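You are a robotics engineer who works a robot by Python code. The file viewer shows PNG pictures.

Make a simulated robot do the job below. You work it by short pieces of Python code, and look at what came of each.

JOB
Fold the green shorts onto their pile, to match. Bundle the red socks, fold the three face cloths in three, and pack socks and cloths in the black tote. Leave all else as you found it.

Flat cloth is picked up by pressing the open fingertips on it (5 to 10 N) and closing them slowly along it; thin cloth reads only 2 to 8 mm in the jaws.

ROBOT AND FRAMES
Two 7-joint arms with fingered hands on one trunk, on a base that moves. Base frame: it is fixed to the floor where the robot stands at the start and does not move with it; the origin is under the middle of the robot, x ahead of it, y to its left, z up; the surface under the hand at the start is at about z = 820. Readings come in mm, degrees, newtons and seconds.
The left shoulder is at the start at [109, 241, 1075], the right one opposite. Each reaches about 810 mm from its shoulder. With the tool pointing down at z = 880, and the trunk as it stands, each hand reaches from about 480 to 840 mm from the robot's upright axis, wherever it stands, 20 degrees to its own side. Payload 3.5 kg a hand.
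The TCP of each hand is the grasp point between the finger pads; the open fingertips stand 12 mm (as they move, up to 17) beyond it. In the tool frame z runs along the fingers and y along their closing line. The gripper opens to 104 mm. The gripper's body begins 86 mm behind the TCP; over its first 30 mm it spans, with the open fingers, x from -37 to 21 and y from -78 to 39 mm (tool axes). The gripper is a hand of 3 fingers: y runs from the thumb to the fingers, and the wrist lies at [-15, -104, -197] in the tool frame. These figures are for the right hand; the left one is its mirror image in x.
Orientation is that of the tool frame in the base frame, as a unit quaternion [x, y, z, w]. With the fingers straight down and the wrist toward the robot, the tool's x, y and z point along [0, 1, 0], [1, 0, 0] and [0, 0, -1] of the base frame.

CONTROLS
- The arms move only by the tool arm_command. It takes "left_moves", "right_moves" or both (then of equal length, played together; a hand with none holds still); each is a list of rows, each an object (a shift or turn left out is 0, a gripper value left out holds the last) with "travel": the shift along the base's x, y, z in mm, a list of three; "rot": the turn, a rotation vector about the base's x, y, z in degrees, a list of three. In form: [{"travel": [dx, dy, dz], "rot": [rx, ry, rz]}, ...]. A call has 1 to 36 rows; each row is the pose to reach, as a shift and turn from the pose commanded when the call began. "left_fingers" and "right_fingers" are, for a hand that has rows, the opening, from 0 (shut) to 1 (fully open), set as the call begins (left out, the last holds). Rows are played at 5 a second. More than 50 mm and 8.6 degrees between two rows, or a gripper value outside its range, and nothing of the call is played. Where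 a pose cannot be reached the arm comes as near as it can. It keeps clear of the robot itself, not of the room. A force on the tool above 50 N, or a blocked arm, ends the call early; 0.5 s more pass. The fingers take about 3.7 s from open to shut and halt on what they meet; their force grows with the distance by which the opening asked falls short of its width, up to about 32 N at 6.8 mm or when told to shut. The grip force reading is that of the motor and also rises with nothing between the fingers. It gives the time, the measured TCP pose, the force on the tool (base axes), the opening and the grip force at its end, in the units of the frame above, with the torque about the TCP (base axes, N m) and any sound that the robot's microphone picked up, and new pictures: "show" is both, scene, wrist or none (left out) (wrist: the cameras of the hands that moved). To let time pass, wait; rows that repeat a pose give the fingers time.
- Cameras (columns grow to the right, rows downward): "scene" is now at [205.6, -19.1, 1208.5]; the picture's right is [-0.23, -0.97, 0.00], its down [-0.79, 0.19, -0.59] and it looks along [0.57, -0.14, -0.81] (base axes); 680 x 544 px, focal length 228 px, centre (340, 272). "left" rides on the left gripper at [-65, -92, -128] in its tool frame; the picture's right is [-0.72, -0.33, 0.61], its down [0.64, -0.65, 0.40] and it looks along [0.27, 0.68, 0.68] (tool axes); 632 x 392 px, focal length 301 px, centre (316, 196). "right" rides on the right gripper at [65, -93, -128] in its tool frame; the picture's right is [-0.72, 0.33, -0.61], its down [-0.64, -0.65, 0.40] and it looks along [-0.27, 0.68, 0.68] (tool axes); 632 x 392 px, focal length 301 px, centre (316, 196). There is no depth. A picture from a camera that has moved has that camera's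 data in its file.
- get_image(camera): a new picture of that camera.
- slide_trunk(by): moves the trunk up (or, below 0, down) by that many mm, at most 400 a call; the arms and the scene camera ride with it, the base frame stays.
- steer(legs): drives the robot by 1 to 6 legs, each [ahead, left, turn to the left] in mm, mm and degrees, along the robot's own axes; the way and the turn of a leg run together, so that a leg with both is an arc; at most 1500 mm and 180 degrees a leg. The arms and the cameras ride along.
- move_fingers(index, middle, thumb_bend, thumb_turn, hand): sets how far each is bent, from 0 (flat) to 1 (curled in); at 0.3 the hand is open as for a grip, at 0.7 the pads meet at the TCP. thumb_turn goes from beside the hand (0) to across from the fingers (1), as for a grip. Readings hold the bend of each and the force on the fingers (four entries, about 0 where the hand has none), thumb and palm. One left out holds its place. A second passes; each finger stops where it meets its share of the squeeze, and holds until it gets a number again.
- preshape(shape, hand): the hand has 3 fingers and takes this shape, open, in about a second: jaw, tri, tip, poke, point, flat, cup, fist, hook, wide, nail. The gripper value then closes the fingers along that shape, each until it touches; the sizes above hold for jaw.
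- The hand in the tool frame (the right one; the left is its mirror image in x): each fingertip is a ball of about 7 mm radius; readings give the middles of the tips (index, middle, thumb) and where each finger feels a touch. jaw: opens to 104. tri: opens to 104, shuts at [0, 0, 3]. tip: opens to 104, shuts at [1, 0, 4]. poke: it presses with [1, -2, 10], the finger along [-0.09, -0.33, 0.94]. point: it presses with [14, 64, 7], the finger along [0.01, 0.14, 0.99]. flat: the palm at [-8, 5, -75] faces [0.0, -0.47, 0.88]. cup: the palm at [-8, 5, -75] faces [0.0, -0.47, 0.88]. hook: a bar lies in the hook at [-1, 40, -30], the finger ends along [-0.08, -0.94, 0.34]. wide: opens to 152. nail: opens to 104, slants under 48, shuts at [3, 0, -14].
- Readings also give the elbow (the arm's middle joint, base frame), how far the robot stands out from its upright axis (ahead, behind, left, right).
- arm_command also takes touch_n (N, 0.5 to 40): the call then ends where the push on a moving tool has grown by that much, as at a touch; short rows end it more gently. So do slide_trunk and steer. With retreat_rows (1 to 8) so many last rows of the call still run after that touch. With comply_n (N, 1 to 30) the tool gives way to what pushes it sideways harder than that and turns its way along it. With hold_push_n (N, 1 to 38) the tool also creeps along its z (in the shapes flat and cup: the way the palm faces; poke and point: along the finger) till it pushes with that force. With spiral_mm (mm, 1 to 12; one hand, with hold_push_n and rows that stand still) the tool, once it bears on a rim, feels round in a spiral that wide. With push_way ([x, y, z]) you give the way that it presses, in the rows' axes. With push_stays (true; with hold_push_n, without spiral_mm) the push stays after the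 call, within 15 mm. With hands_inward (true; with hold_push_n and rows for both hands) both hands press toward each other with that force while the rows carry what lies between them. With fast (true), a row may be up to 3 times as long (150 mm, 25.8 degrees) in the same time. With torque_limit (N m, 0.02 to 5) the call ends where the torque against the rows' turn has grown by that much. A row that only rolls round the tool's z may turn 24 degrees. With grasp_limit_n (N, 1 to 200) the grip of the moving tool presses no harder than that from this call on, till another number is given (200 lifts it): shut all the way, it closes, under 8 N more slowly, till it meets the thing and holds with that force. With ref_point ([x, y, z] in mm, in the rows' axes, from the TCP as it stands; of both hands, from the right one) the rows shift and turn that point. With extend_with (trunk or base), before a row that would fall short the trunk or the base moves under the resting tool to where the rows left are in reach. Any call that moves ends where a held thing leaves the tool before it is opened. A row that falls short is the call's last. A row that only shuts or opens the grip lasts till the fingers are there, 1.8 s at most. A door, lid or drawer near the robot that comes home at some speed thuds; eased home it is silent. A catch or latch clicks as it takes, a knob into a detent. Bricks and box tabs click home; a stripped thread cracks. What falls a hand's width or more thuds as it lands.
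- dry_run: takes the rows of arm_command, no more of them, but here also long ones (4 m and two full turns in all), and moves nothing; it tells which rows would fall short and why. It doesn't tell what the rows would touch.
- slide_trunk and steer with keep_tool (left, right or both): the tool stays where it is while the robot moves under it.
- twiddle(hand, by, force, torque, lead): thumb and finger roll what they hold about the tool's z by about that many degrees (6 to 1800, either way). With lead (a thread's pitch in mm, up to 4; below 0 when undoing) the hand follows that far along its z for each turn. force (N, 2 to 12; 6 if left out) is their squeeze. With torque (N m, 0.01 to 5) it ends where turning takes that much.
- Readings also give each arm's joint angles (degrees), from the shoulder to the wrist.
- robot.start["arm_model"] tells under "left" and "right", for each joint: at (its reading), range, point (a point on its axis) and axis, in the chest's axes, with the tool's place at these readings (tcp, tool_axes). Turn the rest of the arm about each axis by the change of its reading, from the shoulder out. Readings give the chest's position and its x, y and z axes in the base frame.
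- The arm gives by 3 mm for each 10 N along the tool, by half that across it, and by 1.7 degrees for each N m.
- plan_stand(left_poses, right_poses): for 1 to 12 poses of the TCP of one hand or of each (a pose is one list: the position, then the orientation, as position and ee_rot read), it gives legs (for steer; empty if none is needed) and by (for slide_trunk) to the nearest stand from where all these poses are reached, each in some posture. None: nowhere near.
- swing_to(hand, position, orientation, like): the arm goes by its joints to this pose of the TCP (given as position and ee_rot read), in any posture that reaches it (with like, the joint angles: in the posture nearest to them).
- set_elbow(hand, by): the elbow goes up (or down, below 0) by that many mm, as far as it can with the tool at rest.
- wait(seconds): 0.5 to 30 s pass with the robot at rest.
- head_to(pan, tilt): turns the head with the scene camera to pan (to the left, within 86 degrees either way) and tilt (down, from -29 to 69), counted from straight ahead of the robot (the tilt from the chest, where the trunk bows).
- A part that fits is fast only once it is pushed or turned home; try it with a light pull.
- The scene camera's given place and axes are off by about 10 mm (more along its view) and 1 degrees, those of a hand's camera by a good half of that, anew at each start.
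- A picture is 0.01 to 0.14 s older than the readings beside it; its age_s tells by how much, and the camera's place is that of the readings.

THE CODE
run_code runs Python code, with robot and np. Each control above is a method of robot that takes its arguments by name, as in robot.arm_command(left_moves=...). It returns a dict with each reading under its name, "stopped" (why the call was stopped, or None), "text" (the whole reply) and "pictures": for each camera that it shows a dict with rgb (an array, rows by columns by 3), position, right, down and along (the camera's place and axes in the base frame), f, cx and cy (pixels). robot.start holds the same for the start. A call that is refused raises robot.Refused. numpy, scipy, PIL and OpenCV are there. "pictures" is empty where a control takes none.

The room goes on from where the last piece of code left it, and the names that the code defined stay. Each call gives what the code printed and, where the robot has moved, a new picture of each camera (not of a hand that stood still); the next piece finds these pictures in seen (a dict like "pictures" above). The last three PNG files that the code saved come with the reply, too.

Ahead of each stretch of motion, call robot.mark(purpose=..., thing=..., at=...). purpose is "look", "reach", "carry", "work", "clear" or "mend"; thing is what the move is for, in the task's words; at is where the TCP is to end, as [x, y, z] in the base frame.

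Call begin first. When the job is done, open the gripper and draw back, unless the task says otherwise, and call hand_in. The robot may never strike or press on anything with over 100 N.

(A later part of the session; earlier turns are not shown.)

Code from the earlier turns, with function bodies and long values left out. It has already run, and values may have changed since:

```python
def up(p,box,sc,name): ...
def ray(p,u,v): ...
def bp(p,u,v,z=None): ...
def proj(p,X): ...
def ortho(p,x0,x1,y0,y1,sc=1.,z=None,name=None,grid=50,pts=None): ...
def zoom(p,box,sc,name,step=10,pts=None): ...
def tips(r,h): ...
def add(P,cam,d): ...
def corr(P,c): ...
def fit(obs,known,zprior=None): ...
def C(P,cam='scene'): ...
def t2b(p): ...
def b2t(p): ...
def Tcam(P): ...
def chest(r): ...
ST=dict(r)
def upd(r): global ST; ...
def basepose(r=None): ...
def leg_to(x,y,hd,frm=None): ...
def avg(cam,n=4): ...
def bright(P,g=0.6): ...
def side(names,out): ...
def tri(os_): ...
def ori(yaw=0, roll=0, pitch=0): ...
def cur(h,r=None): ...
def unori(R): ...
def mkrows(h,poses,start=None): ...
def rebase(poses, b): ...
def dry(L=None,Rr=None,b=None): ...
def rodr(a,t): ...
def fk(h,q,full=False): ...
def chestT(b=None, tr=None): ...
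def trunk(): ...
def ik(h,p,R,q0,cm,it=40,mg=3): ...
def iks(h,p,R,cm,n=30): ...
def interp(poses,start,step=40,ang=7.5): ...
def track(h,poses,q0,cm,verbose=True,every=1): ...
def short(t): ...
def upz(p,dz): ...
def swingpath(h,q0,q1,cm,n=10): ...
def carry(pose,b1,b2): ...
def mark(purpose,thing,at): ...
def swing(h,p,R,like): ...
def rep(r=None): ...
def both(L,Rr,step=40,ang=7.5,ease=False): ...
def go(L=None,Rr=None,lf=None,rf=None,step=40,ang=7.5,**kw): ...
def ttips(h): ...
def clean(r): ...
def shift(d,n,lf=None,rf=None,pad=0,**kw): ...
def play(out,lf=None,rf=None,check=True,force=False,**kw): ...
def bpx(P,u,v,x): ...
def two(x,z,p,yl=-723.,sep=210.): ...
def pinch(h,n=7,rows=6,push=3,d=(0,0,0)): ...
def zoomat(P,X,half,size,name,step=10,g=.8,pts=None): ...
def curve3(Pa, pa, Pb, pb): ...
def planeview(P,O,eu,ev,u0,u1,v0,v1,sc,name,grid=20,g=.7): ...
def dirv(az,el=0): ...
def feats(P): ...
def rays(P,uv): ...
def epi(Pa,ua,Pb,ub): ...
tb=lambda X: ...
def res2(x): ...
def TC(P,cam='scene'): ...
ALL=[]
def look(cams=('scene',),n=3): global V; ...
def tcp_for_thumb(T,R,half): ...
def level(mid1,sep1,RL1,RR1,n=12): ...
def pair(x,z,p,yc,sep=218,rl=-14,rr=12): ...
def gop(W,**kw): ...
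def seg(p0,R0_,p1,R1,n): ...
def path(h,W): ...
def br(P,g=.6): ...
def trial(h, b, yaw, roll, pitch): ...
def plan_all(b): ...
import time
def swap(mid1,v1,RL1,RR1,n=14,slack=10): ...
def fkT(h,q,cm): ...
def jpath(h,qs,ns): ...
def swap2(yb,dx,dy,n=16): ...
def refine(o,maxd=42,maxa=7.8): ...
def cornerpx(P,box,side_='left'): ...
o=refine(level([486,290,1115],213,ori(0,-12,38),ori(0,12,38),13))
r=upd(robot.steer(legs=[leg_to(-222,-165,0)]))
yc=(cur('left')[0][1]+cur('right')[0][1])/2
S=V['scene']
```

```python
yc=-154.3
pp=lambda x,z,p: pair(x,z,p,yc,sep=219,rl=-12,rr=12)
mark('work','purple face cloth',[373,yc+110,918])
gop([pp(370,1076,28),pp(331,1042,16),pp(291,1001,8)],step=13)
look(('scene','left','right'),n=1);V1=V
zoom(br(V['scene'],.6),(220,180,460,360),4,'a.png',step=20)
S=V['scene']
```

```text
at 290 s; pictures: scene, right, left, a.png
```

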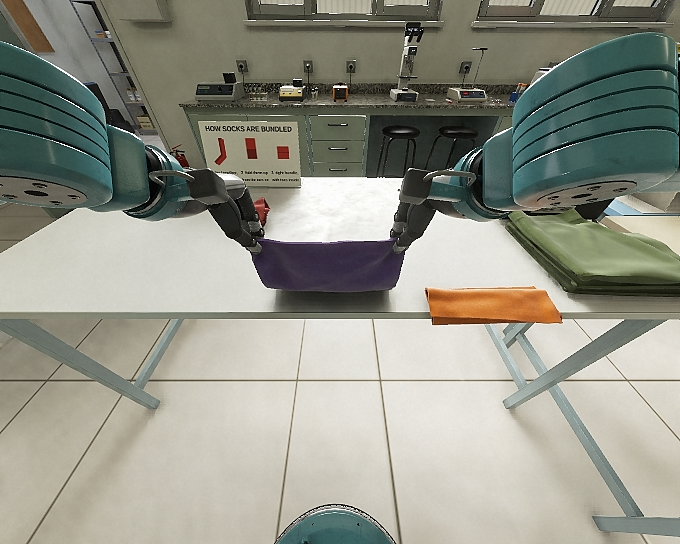

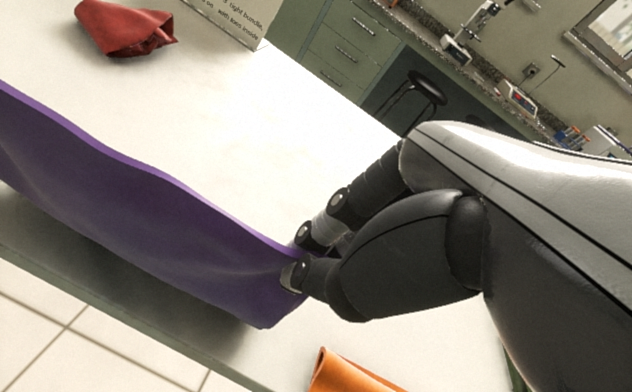

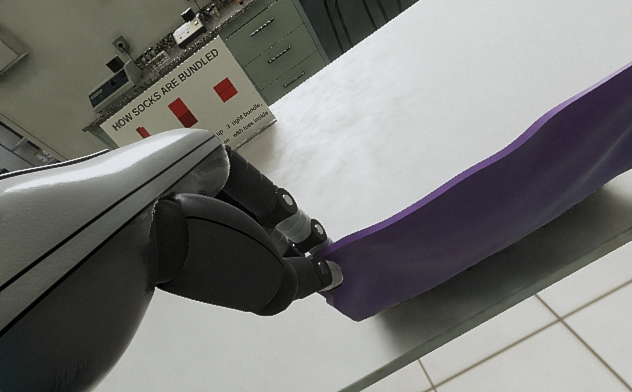

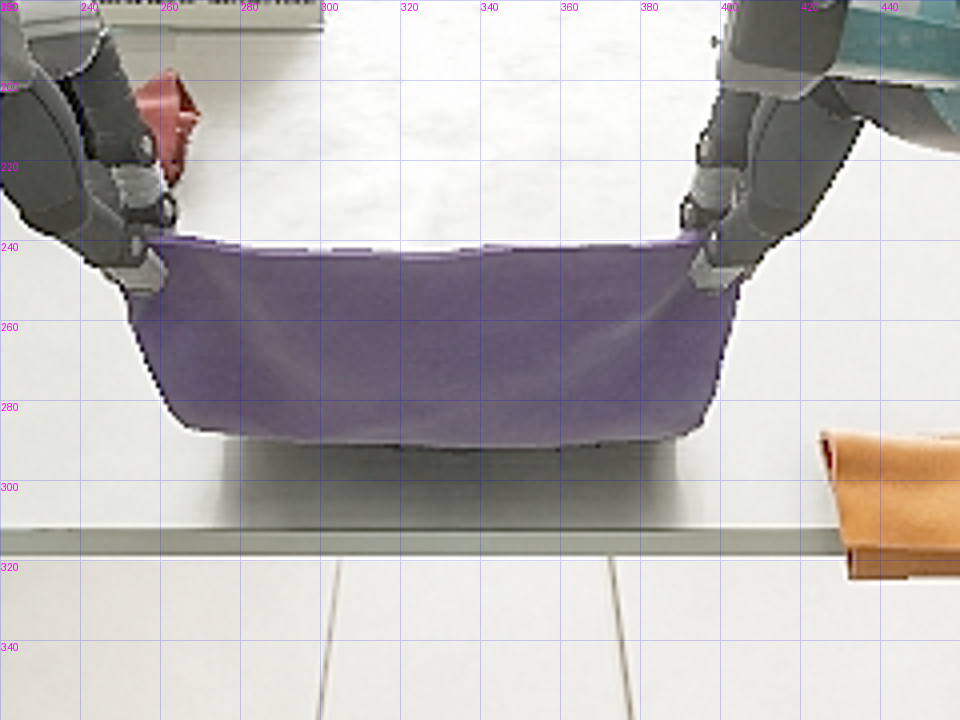

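```python
print([(round(t,1),list(v)) for t,v in ALL if 210<t<229])
c=[v for t,v in ALL if 215<t<226 and 'scene' in v]
for i,v in enumerate(c[-3:]):
    zoom(br(v['scene'],.8),(220,180,460,360),3,'h%d.png'%i,step=20);print(v['scene']['position'], v['left']['position'] if 'left' in v else None)
```

```text
[(211.5, ['scene', 'left', 'right']), (218.2, ['scene']), (221.2, ['scene', 'left', 'right']), (224.1, ['scene', 'left', 'right']), (226.6, ['scene', 'left', 'right']), (226.6, ['scene', 'left', 'right']), (228.8, ['scene', 'left', 'right'])]
[   9.6 -502.4 1210.5] None
[   9.6 -502.4 1210.7] [ 166.9 -412.3 1130.2]
[   9.1 -502.5 1211.4] [ 235.8 -412.9 1035.5]
at 290 s; pictures: h0.png, h1.png, h2.png
```

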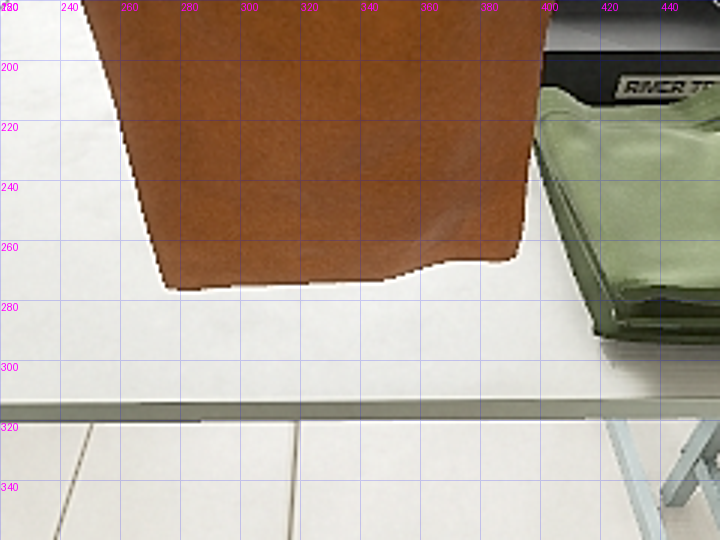

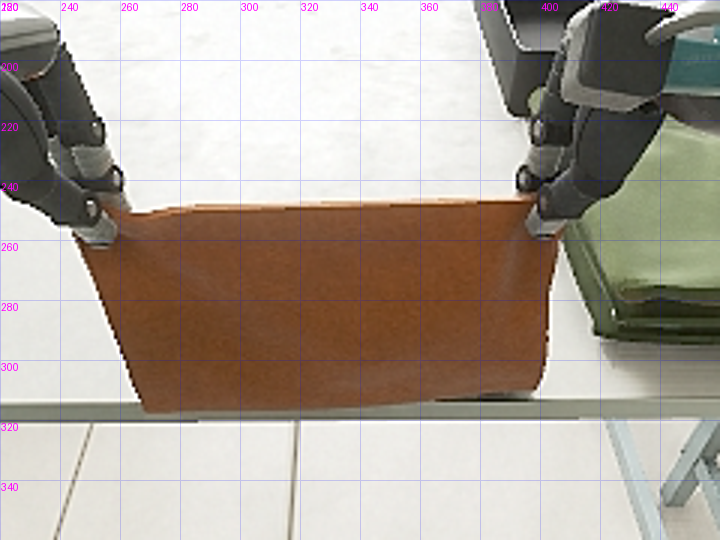

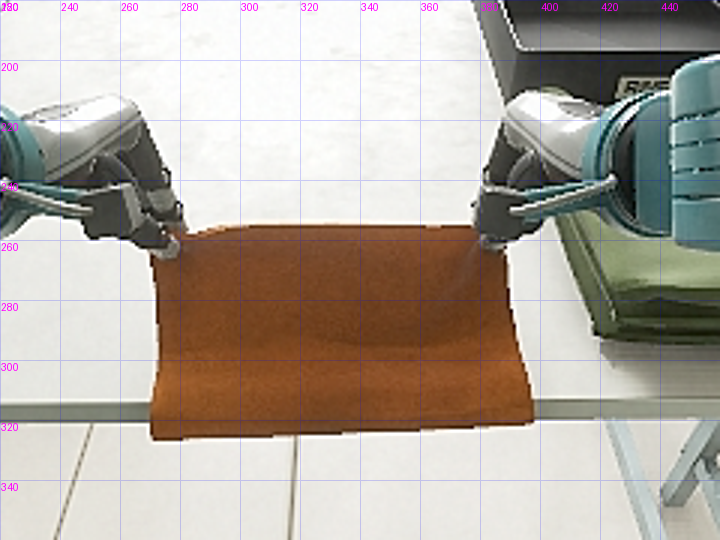

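```python
look(('scene','left','right'),n=3)
S,Lc,Rc=V['scene'],V['left'],V['right']
def bpy(P,u,v,y):
    d=ray(P,u,v);o=np.array(P['position']);return o+d*(y-o[1])/d[1]
for uv in [(251.5,255),(253.5,265),(257.5,275),(262,283),(266,287),(276,289)]: print('L',bpy(S,*uv,-27))
for uv in [(405,255),(401.5,266),(399,277),(395.5,286),(390,289)]: print('R',bpy(S,*uv,-282))
zoom(br(Lc,.5),(300,150,632,392),3.4,'a.png',step=20)
zoom(br(Rc,.7),(0,120,332,392),3.4,'b.png',step=20)
zoom(br(S,.5),(240,230,420,320),6,'c.png',step=20)
print(Lc['position'],Rc['position'])
```

```text
L [300.6 -27.  968.7]
L [295.8 -27.  950.7]
L [297.8 -27.  925. ]
L [304.4 -27.  897.3]
L [315.2 -27.  874.4]
L [361. -27. 818.]
R [ 298.2 -282.   971.4]
R [ 301.3 -282.   944. ]
R [ 299.8 -282.   918.4]
R [ 306.1 -282.   887.7]
R [ 334.3 -282.   848.1]
[ 180.1  -83.5 1129.5] [ 187.  -226.9 1124.8]
at 290 s; pictures: a.png, b.png, c.png
```

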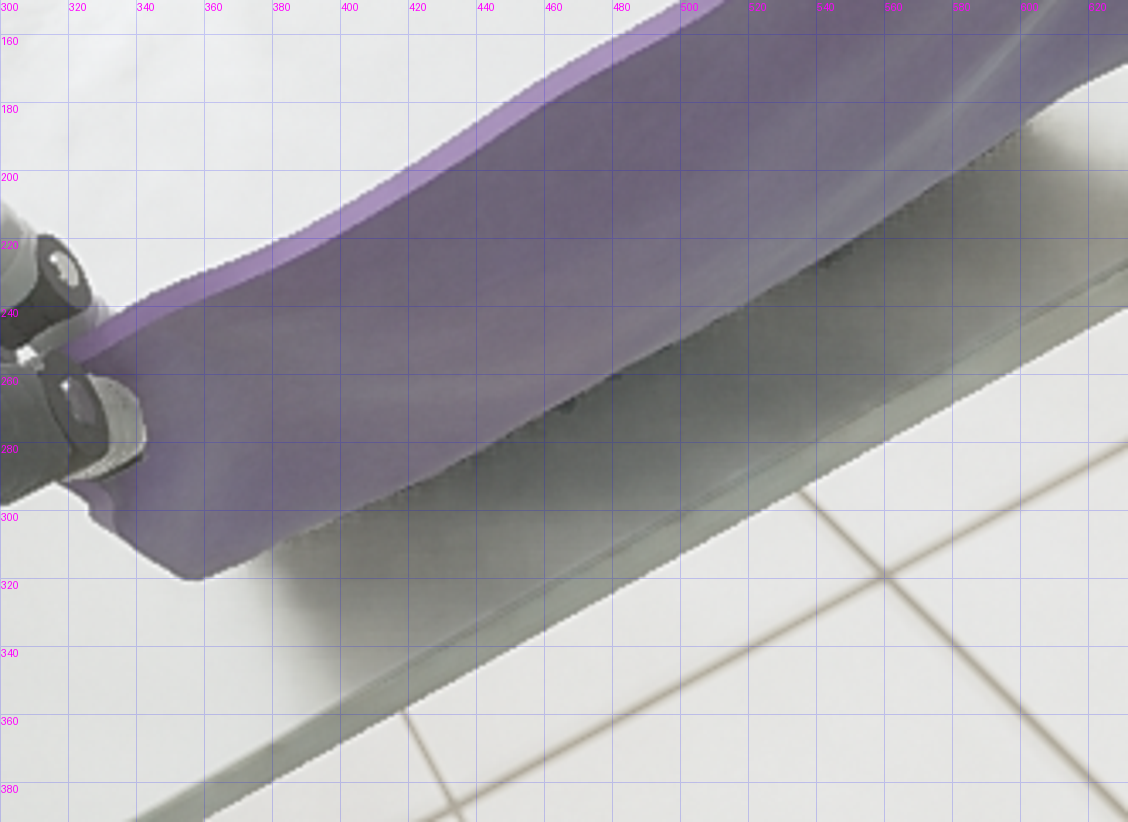

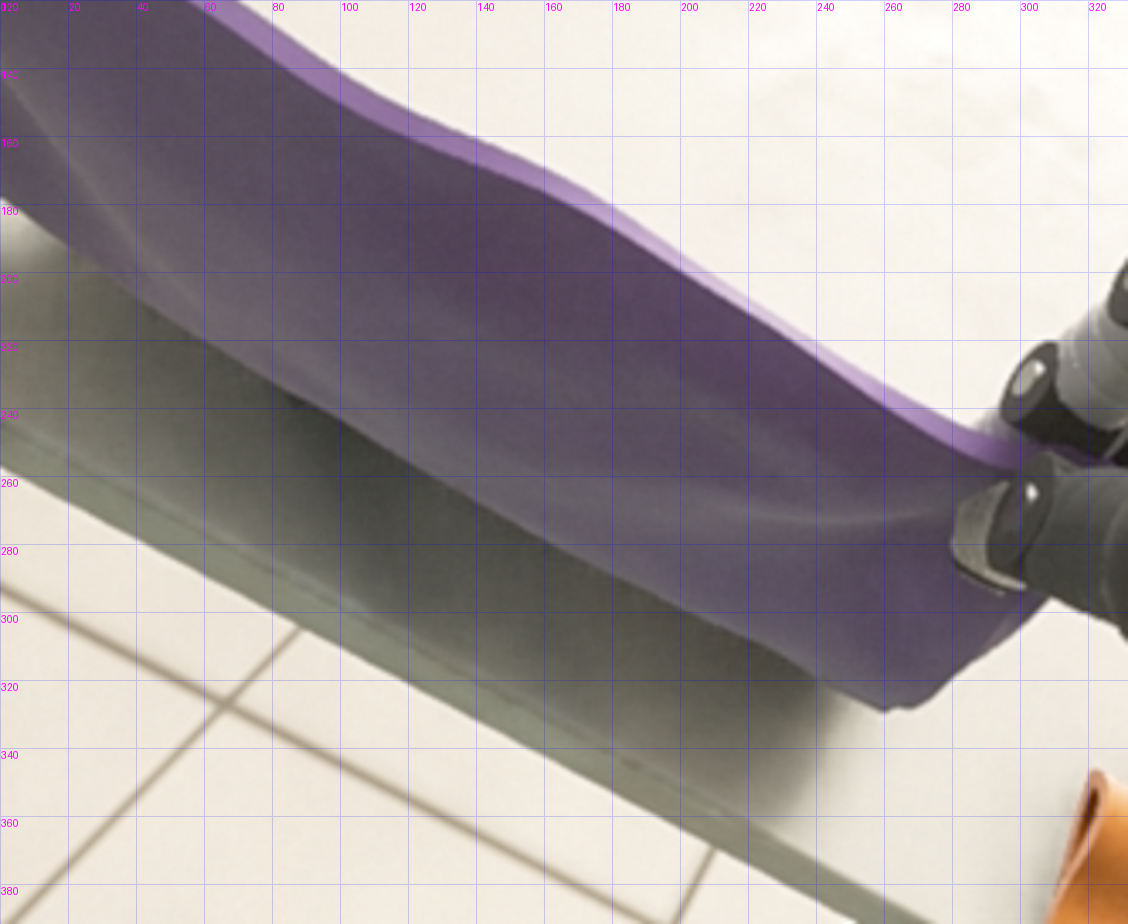

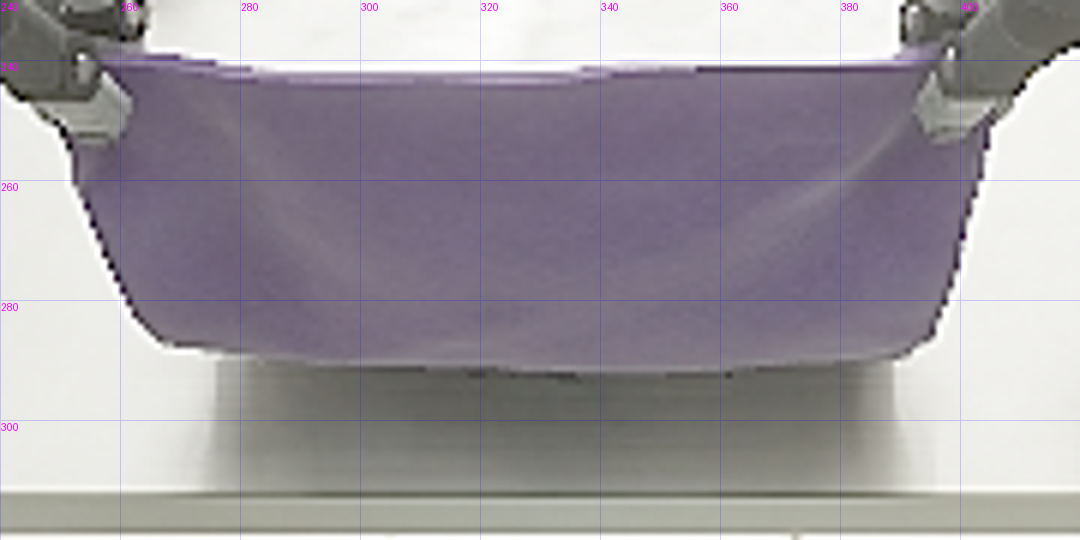

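```python
mark('work','purple face cloth',[249,yc+110,998])
gop([pp(249,998,8)],step=11)
look(('scene','left','right'),n=2)
S,Lc,Rc=V['scene'],V['left'],V['right']
zoom(br(S,.5),(220,230,440,340),5,'c.png',step=20)
rep()
```

```text
left [249.6 -44.9 997.7] [ -0.1 -11.6   7.9] w 0.0 gf 32.2 F [ 2.6 -1.1 -1.5] q [122.  49. -86. 138.  66. -82.  95.] elb [  93.  287. 1149.]
right [ 249.5 -263.9  997.9] [ 0.1 12.1  8. ] w 0.0 gf 31.5 F [ 0.4 -0.3  0.5] q [ 138.   45. -103.  138.   68.  -73.  103.] elb [  88. -597. 1204.]
base [-215.8 -162.4    0.4] trunk [  85.5 1083.7   14.2] [-178.0, 576.0] clock 291.4
at 292 s; pictures: scene, right, left, c.png
```

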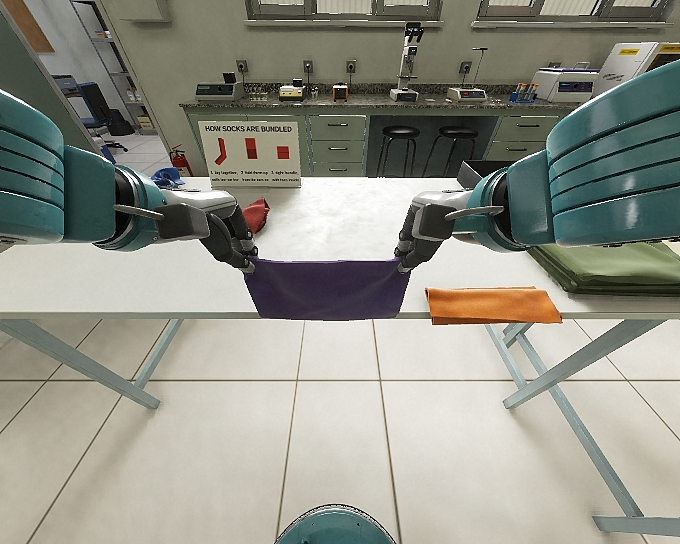

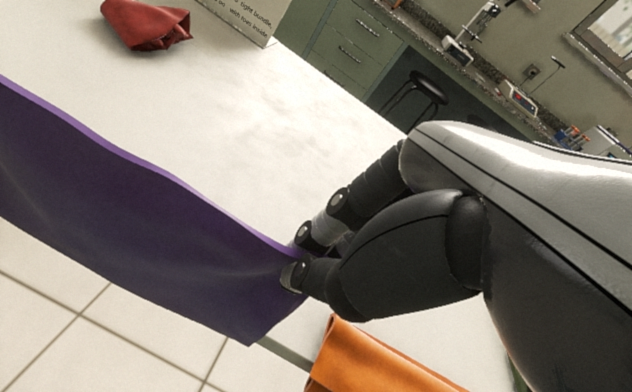

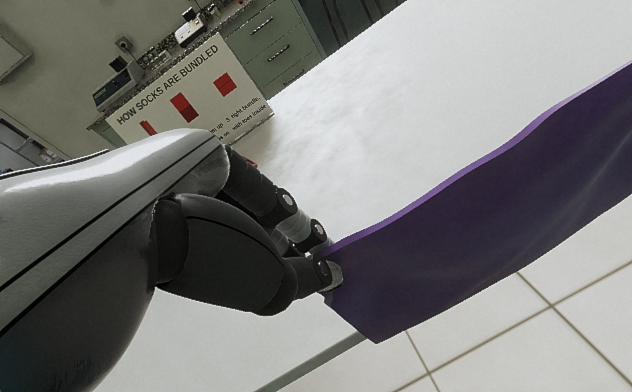

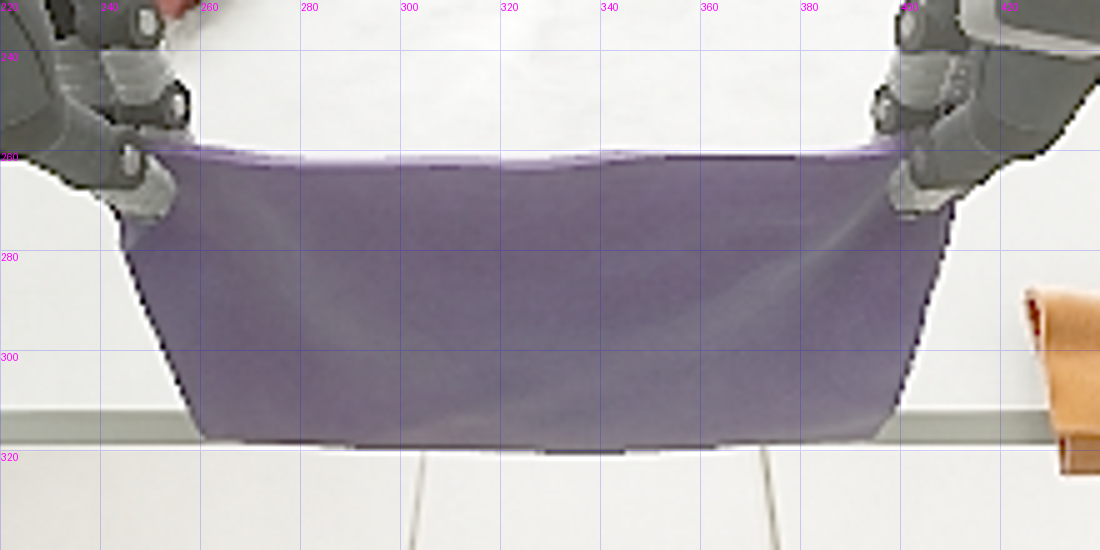

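```python
for uv in [(244,278),(248,290),(253,301),(257,311),(260,316.5),(264,318)]: print('L',bpy(S,*uv,-27))
for uv in [(410.5,276),(406.5,290),(402.5,301),(398.5,311),(395,317),(390,318.5)]: print('R',bpy(S,*uv,-282))
print(curve3(Lc,[(340,316),(355,329),(368,338),(376,343)],S,[(244,278),(248,290),(253,301),(257,311),(260,316.5),(264,318)]))
print(curve3(Rc,[(290,312),(270,330),(256,341),(248,346)],S,[(410.5,276),(406.5,290),(402.5,301),(398.5,311),(395,317),(390,318.5)]))
# silhouette rays in the x-z plane, mid cloth
for P,uv in ((S,(330,320.5)),(Lc,(520,270)),(Rc,(100,272))):
    print([np.round(bp(P,*uv,z)) for z in (824,840,860)])
```

```text
L [253.  -27.  962.1]
L [250.6 -27.  937.2]
L [252.  -27.  907.8]
L [251.8 -27.  880.2]
L [254.2 -27.  860.3]
L [265.4 -27.  839.5]
R [ 253.3 -282.   966.7]
R [ 252.4 -282.   935.8]
R [ 255.  -282.   904.8]
R [ 259.1 -282.   870.9]
R [ 266.9 -282.   841.2]
R [ 290.5 -282.   802.5]
[[244.1 -31.  945.9   0. ]
 [257.  -24.1 896.1   0. ]
 [242.1 -32.8 903.8   0. ]
 [230.9 -39.4 915.7   0. ]]
[[ 234.6 -273.9  974.1    0. ]
 [ 226.2 -270.4  962.5    0. ]
 [ 220.7 -267.4  955.1    0. ]
 [ 222.8 -267.8  939.9    0. ]]
[array([ 270., -155.,  824.]), array([ 259., -156.,  840.]), array([ 246., -157.,  860.])]
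[array([ 264., -170.,  824.]), array([ 258., -165.,  840.]), array([ 249., -159.,  860.])]
[array([ 265., -145.,  824.]), array([ 258., -150.,  840.]), array([ 250., -155.,  860.])]
at 292 s; pictures: none, as the robot has not moved
```

```python
mark('mend','purple face cloth',[302,yc+110,1001])
gop([pp(302,1001,8)],step=11)
look(('scene','left','right'),n=2)
S,Lc,Rc=V['scene'],V['left'],V['right']
zoom(br(S,.5),(220,220,440,340),5,'c.png',step=20)
def purple_mask(P):
    im=P['rgb'].astype(int);return (im[...,2]>im[...,1]+8)&(im[...,0]>im[...,1]+3)
def lowest(P,us,v0,v1,mask=purple_mask):
    m=mask(P);out=[]
    for u in us:
        c=np.nonzero(m[v0:v1,u])[0];out.append((u,c.max()+v0+1) if len(c) else None)
    return out
for uv in lowest(S,(270,300,330,360,388),230,345):
    print(uv,[np.round(bp(S,*uv,z)) for z in (824,840,860)])
```

```text
(270, np.int64(315)) [array([284., -31., 824.]), array([272., -37., 840.]), array([258., -45., 860.])]
(300, np.int64(317)) [array([279., -93., 824.]), array([268., -97., 840.]), array([ 253., -101.,  860.])]
(330, np.int64(317)) [array([ 279., -155.,  824.]), array([ 268., -155.,  840.]), array([ 254., -156.,  860.])]
(360, np.int64(317)) [array([ 279., -216.,  824.]), array([ 268., -214.,  840.]), array([ 254., -212.,  860.])]
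(388, np.int64(316)) [array([ 282., -273.,  824.]), array([ 270., -269.,  840.]), array([ 256., -264.,  860.])]
at 294 s; pictures: scene, right, left, c.png
```

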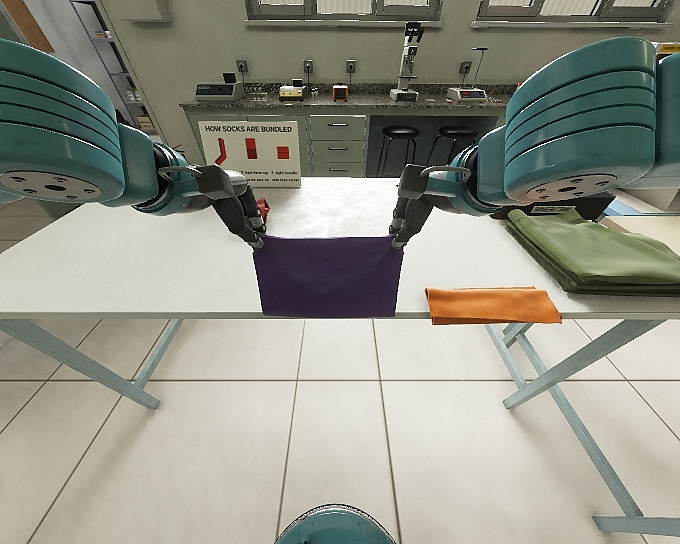

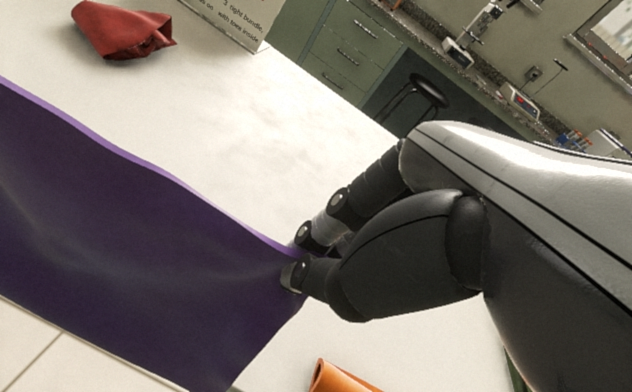

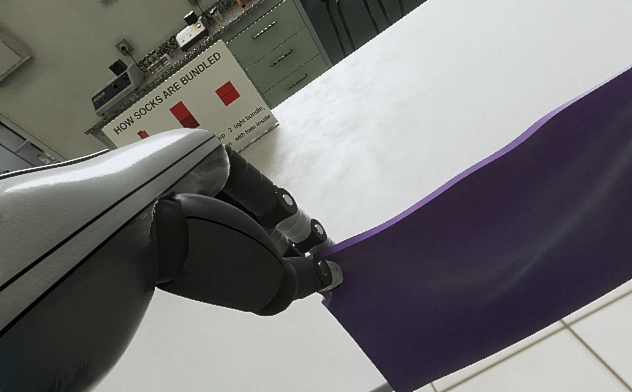

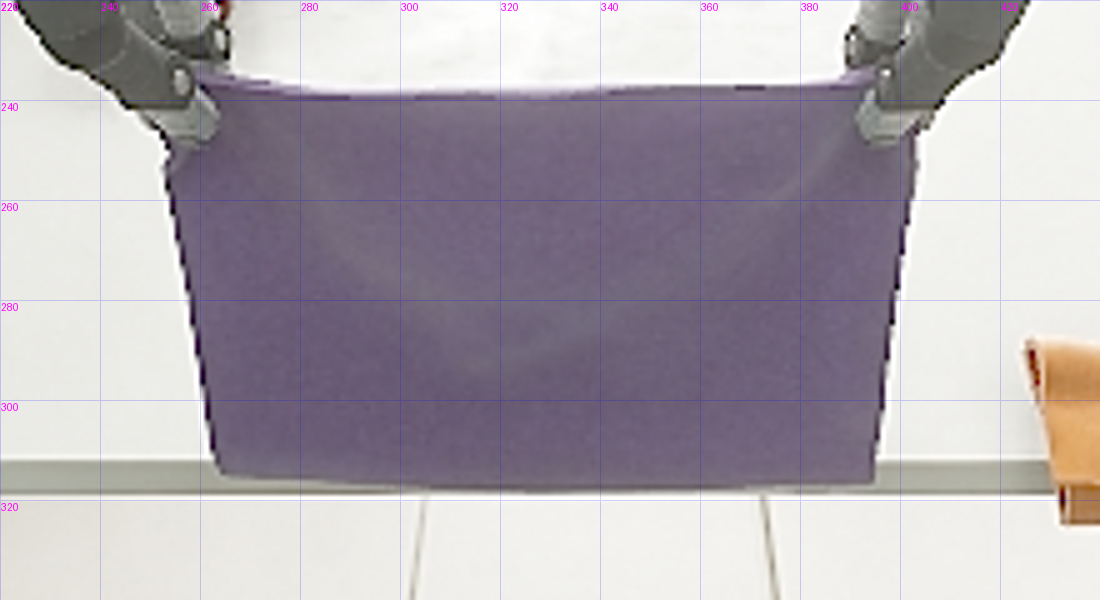

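```python
mark('mend','purple face cloth',[289,yc+110,1001])
gop([pp(345,1056,10),pp(378,1073,10),pp(388,1073,10),pp(375,1068,8),pp(340,1057,5),pp(305,1035,5),pp(289,1001,8)],step=[16,12,6,8,13,13,13])
look(('scene','left','right'),n=2)
S,Lc,Rc=V['scene'],V['left'],V['right']
zoom(br(S,.5),(220,220,440,340),5,'c.png',step=20)
for uv in lowest(S,(272,300,330,360,386),230,345):
    print(uv,[np.round(bp(S,*uv,z)) for z in (824,840,860)])
```

```text
(272, np.int64(305)) [array([310., -30., 824.]), array([297., -36., 840.]), array([281., -43., 860.])]
(300, np.int64(308)) [array([302., -91., 824.]), array([289., -94., 840.]), array([274., -98., 860.])]
(330, np.int64(310)) [array([ 297., -154.,  824.]), array([ 285., -155.,  840.]), array([ 269., -156.,  860.])]
(360, np.int64(311)) [array([ 294., -217.,  824.]), array([ 282., -215.,  840.]), array([ 267., -213.,  860.])]
(386, np.int64(310)) [array([ 297., -271.,  824.]), array([ 285., -267.,  840.]), array([ 270., -262.,  860.])]
at 300 s; pictures: scene, right, left, c.png
```

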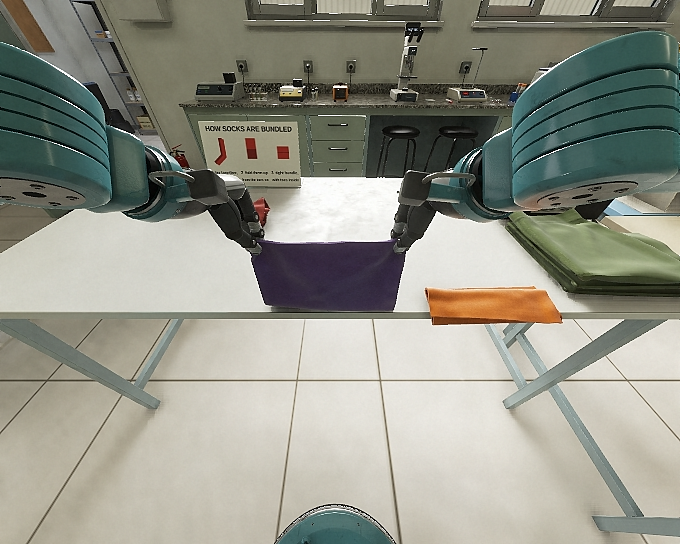

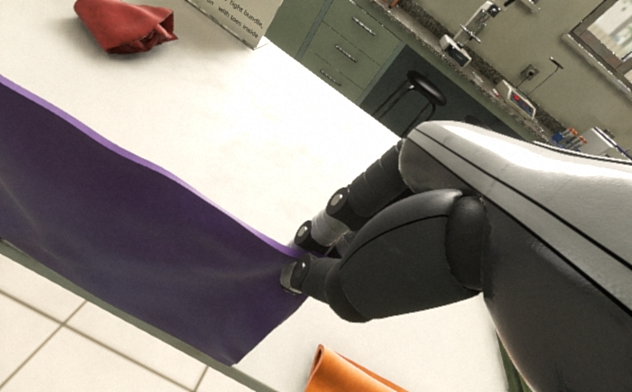

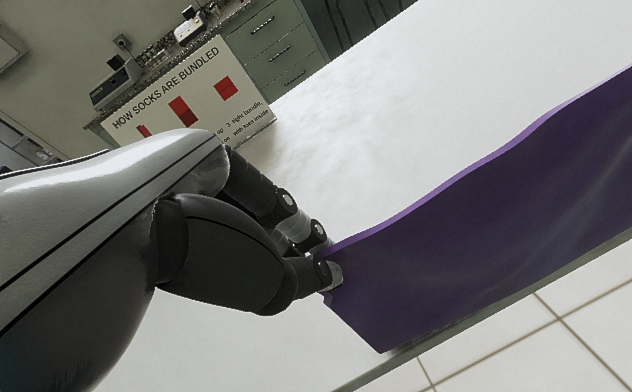

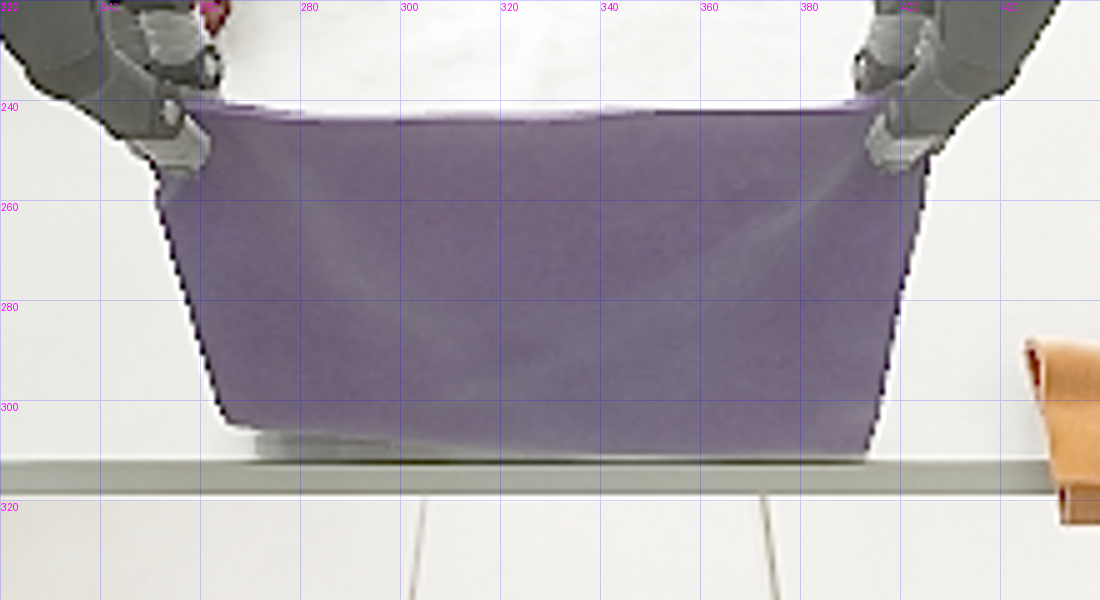

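```python
def pps(x,z,p,sk=0,sep=219,dy=0):
    (a,Ra),(b,Rb)=pair(x,z,p,yc+dy,sep=sep,rl=-12,rr=12);return ([a[0]+sk,a[1],a[2]],Ra),([b[0]-sk,b[1],b[2]],Rb)
mark('work','purple face cloth',[376,yc+110,918])
gop([pps(372,918,14,4)],step=13)
look(('scene','left','right'),n=2)
S,Lc,Rc=V['scene'],V['left'],V['right']
zoom(br(S,.5),(220,220,440,340),5,'c.png',step=20)
for uv in lowest(S,(274,300,330,360,386),230,345):
    print(uv,[np.round(bp(S,*uv,z)) for z in (815,824,832)])
```

```text
(274, np.int64(313)) [array([295., -36., 815.]), array([289., -39., 824.]), array([283., -42., 832.])]
(300, np.int64(315)) [array([290., -91., 815.]), array([284., -93., 824.]), array([278., -95., 832.])]
(330, np.int64(315)) [array([ 290., -154.,  815.]), array([ 284., -154.,  824.]), array([ 278., -155.,  832.])]
(360, np.int64(314)) [array([ 293., -217.,  815.]), array([ 286., -216.,  824.]), array([ 281., -215.,  832.])]
(386, np.int64(315)) [array([ 290., -272.,  815.]), array([ 284., -269.,  824.]), array([ 278., -267.,  832.])]
at 303 s; pictures: scene, right, left, c.png
```

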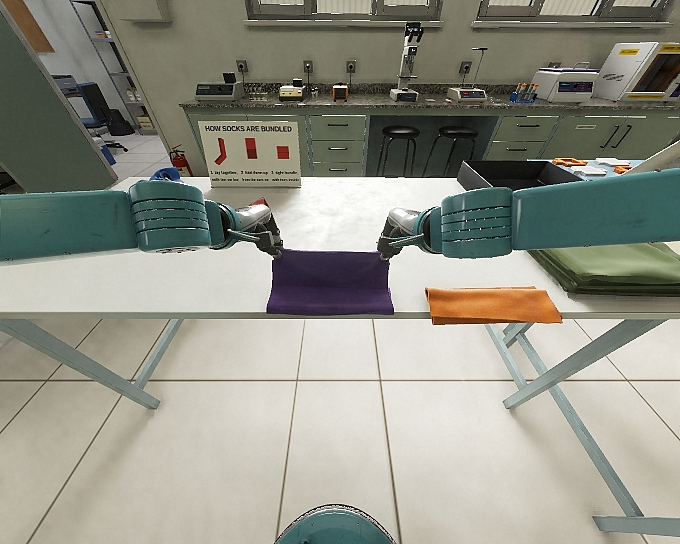

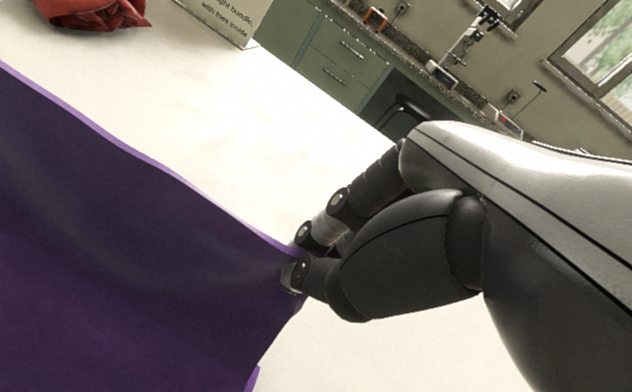

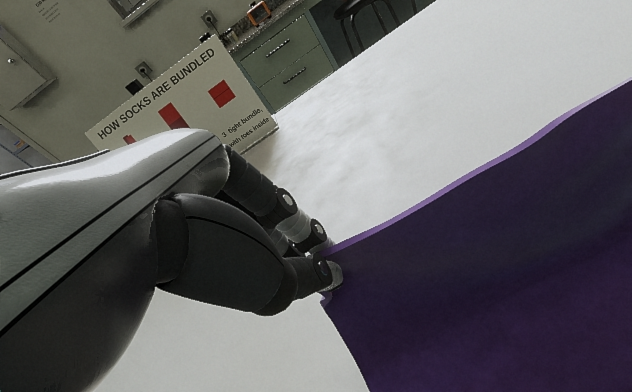

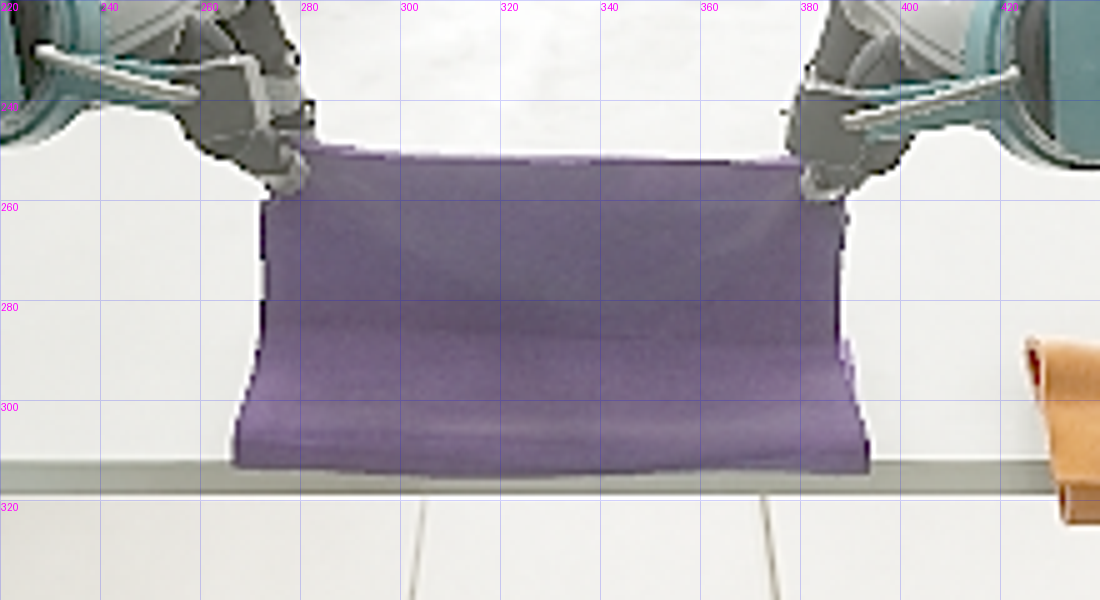

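```python
print('hem R',tri([(S,(389.5,288)),(Rc,(259,367))]))
mark('work','purple face cloth',[298,yc+110,856])
gop([pps(338,889,26,3),pps(297,856,44,2)],step=13)
rep()
look(('scene','left','right'),n=2)
ortho(br(V['scene'],.6),220,450,-350,50,2.8,z=836,name='o.png')
```

```text
hem R (array([ 356. , -287.4,  827. ]), [0.0642031424169565, 0.21314633757173862])
left [299.  -44.5 855.9] [  0.  -12.1  44.2] w 0.0 gf 31.5 F [ 2.7 -0.3 -1.5] q [  84.   47. -110.  137.  -28.  -84.  110.] elb [ 93. 281. 994.]
right [ 295.1 -263.5  856.8] [-0.1 12.4 44.1] w 0.0 gf 31.8 F [ 0.6 -0.3  0.2] q [  99.   37. -126.  137.  -23.  -95.  122.] elb [ 143. -566. 1041.]
base [-215.8 -162.4    0.4] trunk [  85.  1084.6   14.2] [-178.0, 576.0] clock 304.9
at 305 s; pictures: scene, right, left, o.png
```

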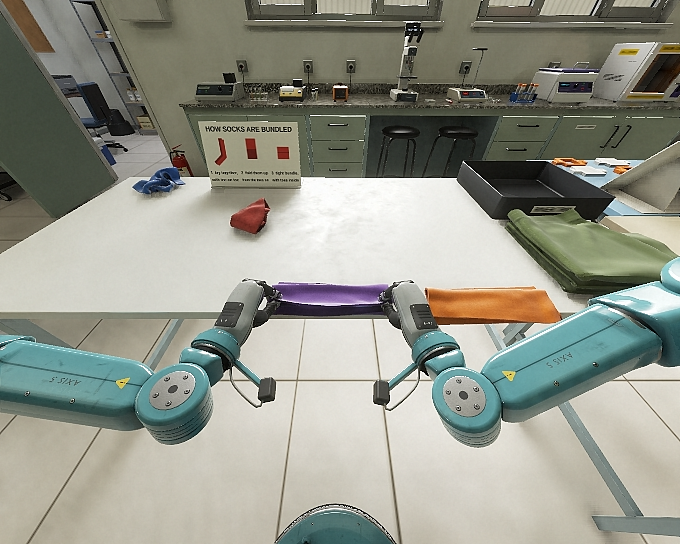

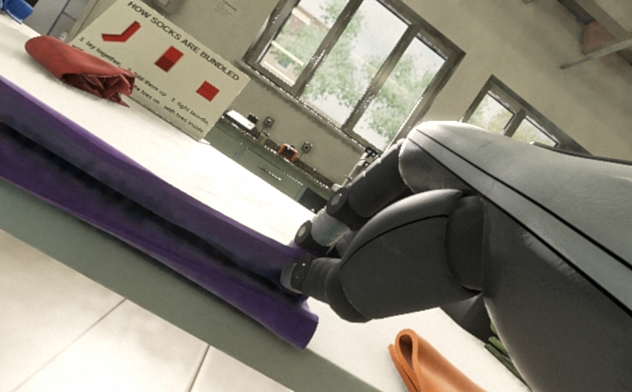

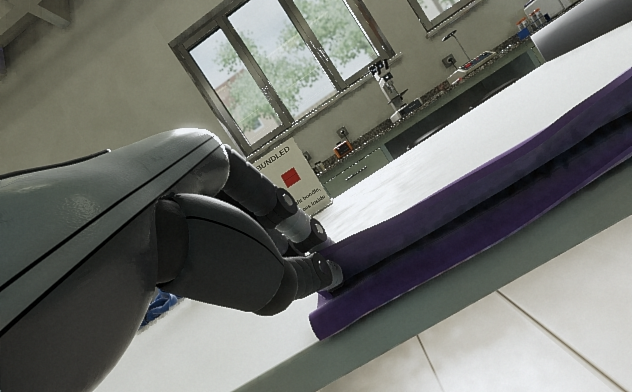

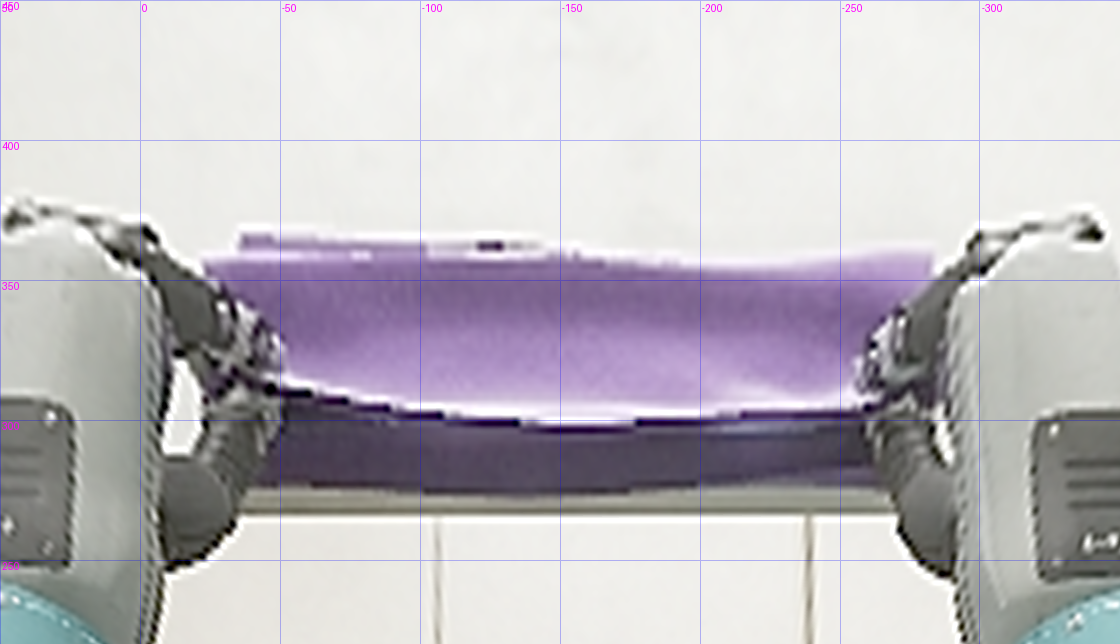

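```python
pl,Rl=cur('left');pr,Rr_=cur('right')
Lp=path('left',[(pl+[2,0,4],Rl,4),(pl+[1,18,4],ori(0,-12,43),2),(pl+[0,43,10],ori(0,-12,40),2),(pl+[25,58,54],ori(0,-12,32),2),([375,35,985],ori(0,-5,22),3)])
Rp=path('right',[(pr+[2,0,4],Rr_,4),(pr+[1,-18,4],ori(0,12,43),2),(pr+[2,-42,12],ori(0,12,40),2),(pr+[27,-50,58],ori(0,14,32),2),([380,-340,1010],ori(0,25,22),3)])
mark('clear','purple face cloth',[375,35,985])
play({'left':Lp,'right':Rp},lf=.22,rf=.22)
rep()
look(('scene','left','right'),n=3)
ortho(br(V['scene'],.7),220,450,-680,50,1.8,z=836,name='o.png')
```

```text
left [374.9  34.8 986.1] [-0.3 -4.9 21.8] w 22.7 gf 0.0 F [ 1. -1. -2.] q [ 121.   56. -100.  124.   44.  -65.   81.] elb [  70.  312. 1131.]
right [ 380.2 -339.6 1010. ] [ 0.3 24.8 22.2] w 24.1 gf 0.2 F [ 0.1 -0.6  0.5] q [ 135.   61. -116.  122.   48.  -39.   91.] elb [  44. -654. 1154.]
base [-215.9 -162.4    0.4] trunk [  85.  1084.4   14.2] [-178.0, 576.0] clock 308.2
at 308 s; pictures: scene, right, left, o.png
```

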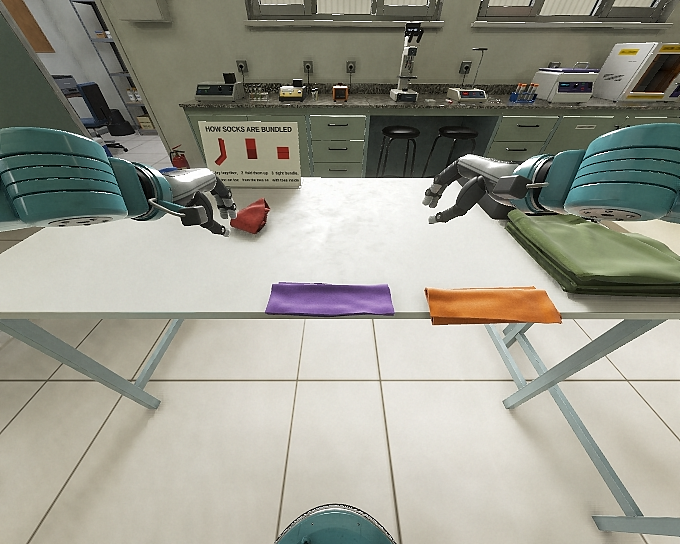

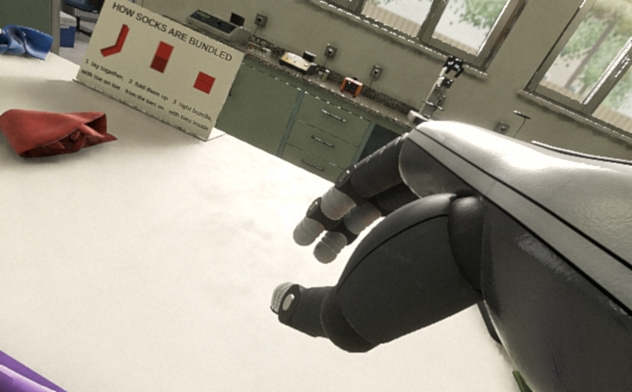

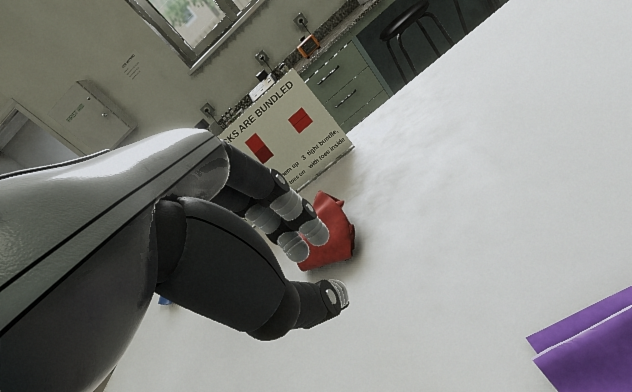

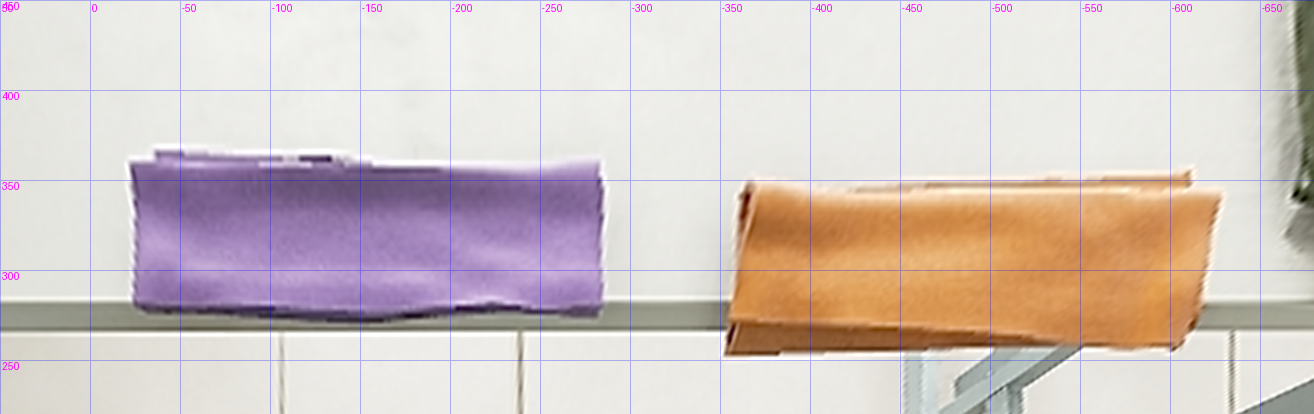

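```python
B0=np.array([900,545,840.])
cands=[]
for t,v in ALL:
    if t<230: continue
    for c,P in v.items():
        uv,d=proj(P,B0[None]);u,w=uv[0];H,W=P['rgb'].shape[:2]
        if d[0]>0 and 20<u<W-20 and 20<w<H-20:
            im=P['rgb'].astype(int)[max(0,int(w)-50):int(w)+50,max(0,int(u)-60):int(u)+60]
            n=((im[...,2]>im[...,0]+30)&(im[...,1]>im[...,0]+10)).sum()
            cands.append((n,round(t,1),c,P,np.round(P['position'])))
cands.sort(key=lambda x:-x[0])
for c in cands[:14]: print(c[0],c[1],c[2],c[4])
```

```text
5318 265.3 left [ 394.  437. 1165.]
5253 265.3 left [ 394.  437. 1165.]
5134 265.3 left [ 394.  437. 1165.]
4920 274.0 left [ 358.  380. 1134.]
2403 236.9 right [ 380.  112. 1108.]
2401 239.9 right [ 380.  112. 1109.]
2101 235.2 left [ 280.  562. 1078.]
2066 235.2 left [ 280.  562. 1078.]
1651 235.2 right [ 291.  248. 1109.]
1384 280.1 left [ 326.  357. 1171.]
1340 236.9 left [ 372.  426. 1077.]
1296 247.2 right [ 418.   56. 1166.]
1269 285.7 left [ 221.  -84. 1167.]
1267 308.2 scene [   5. -173. 1211.]
at 308 s; pictures: none, as the robot has not moved
```

```python
BV={'a':cands[1][3],'b':cands[3][3],'c':cands[4][3],'d':cands[6][3],'e':cands[8][3],'f':cands[11][3],'g':cands[12][3],'h':cands[9][3]}
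for k,P in BV.items(): zoomat(P,B0,115,640,'z%s.png'%k,step=20,g=.6)
side(['zb.png','zc.png'],'a.png');side(['zd.png','ze.png'],'b.png');side(['zf.png','zg.png'],'c.png')
```

```text
at 308 s; pictures: a.png, b.png, c.png
```

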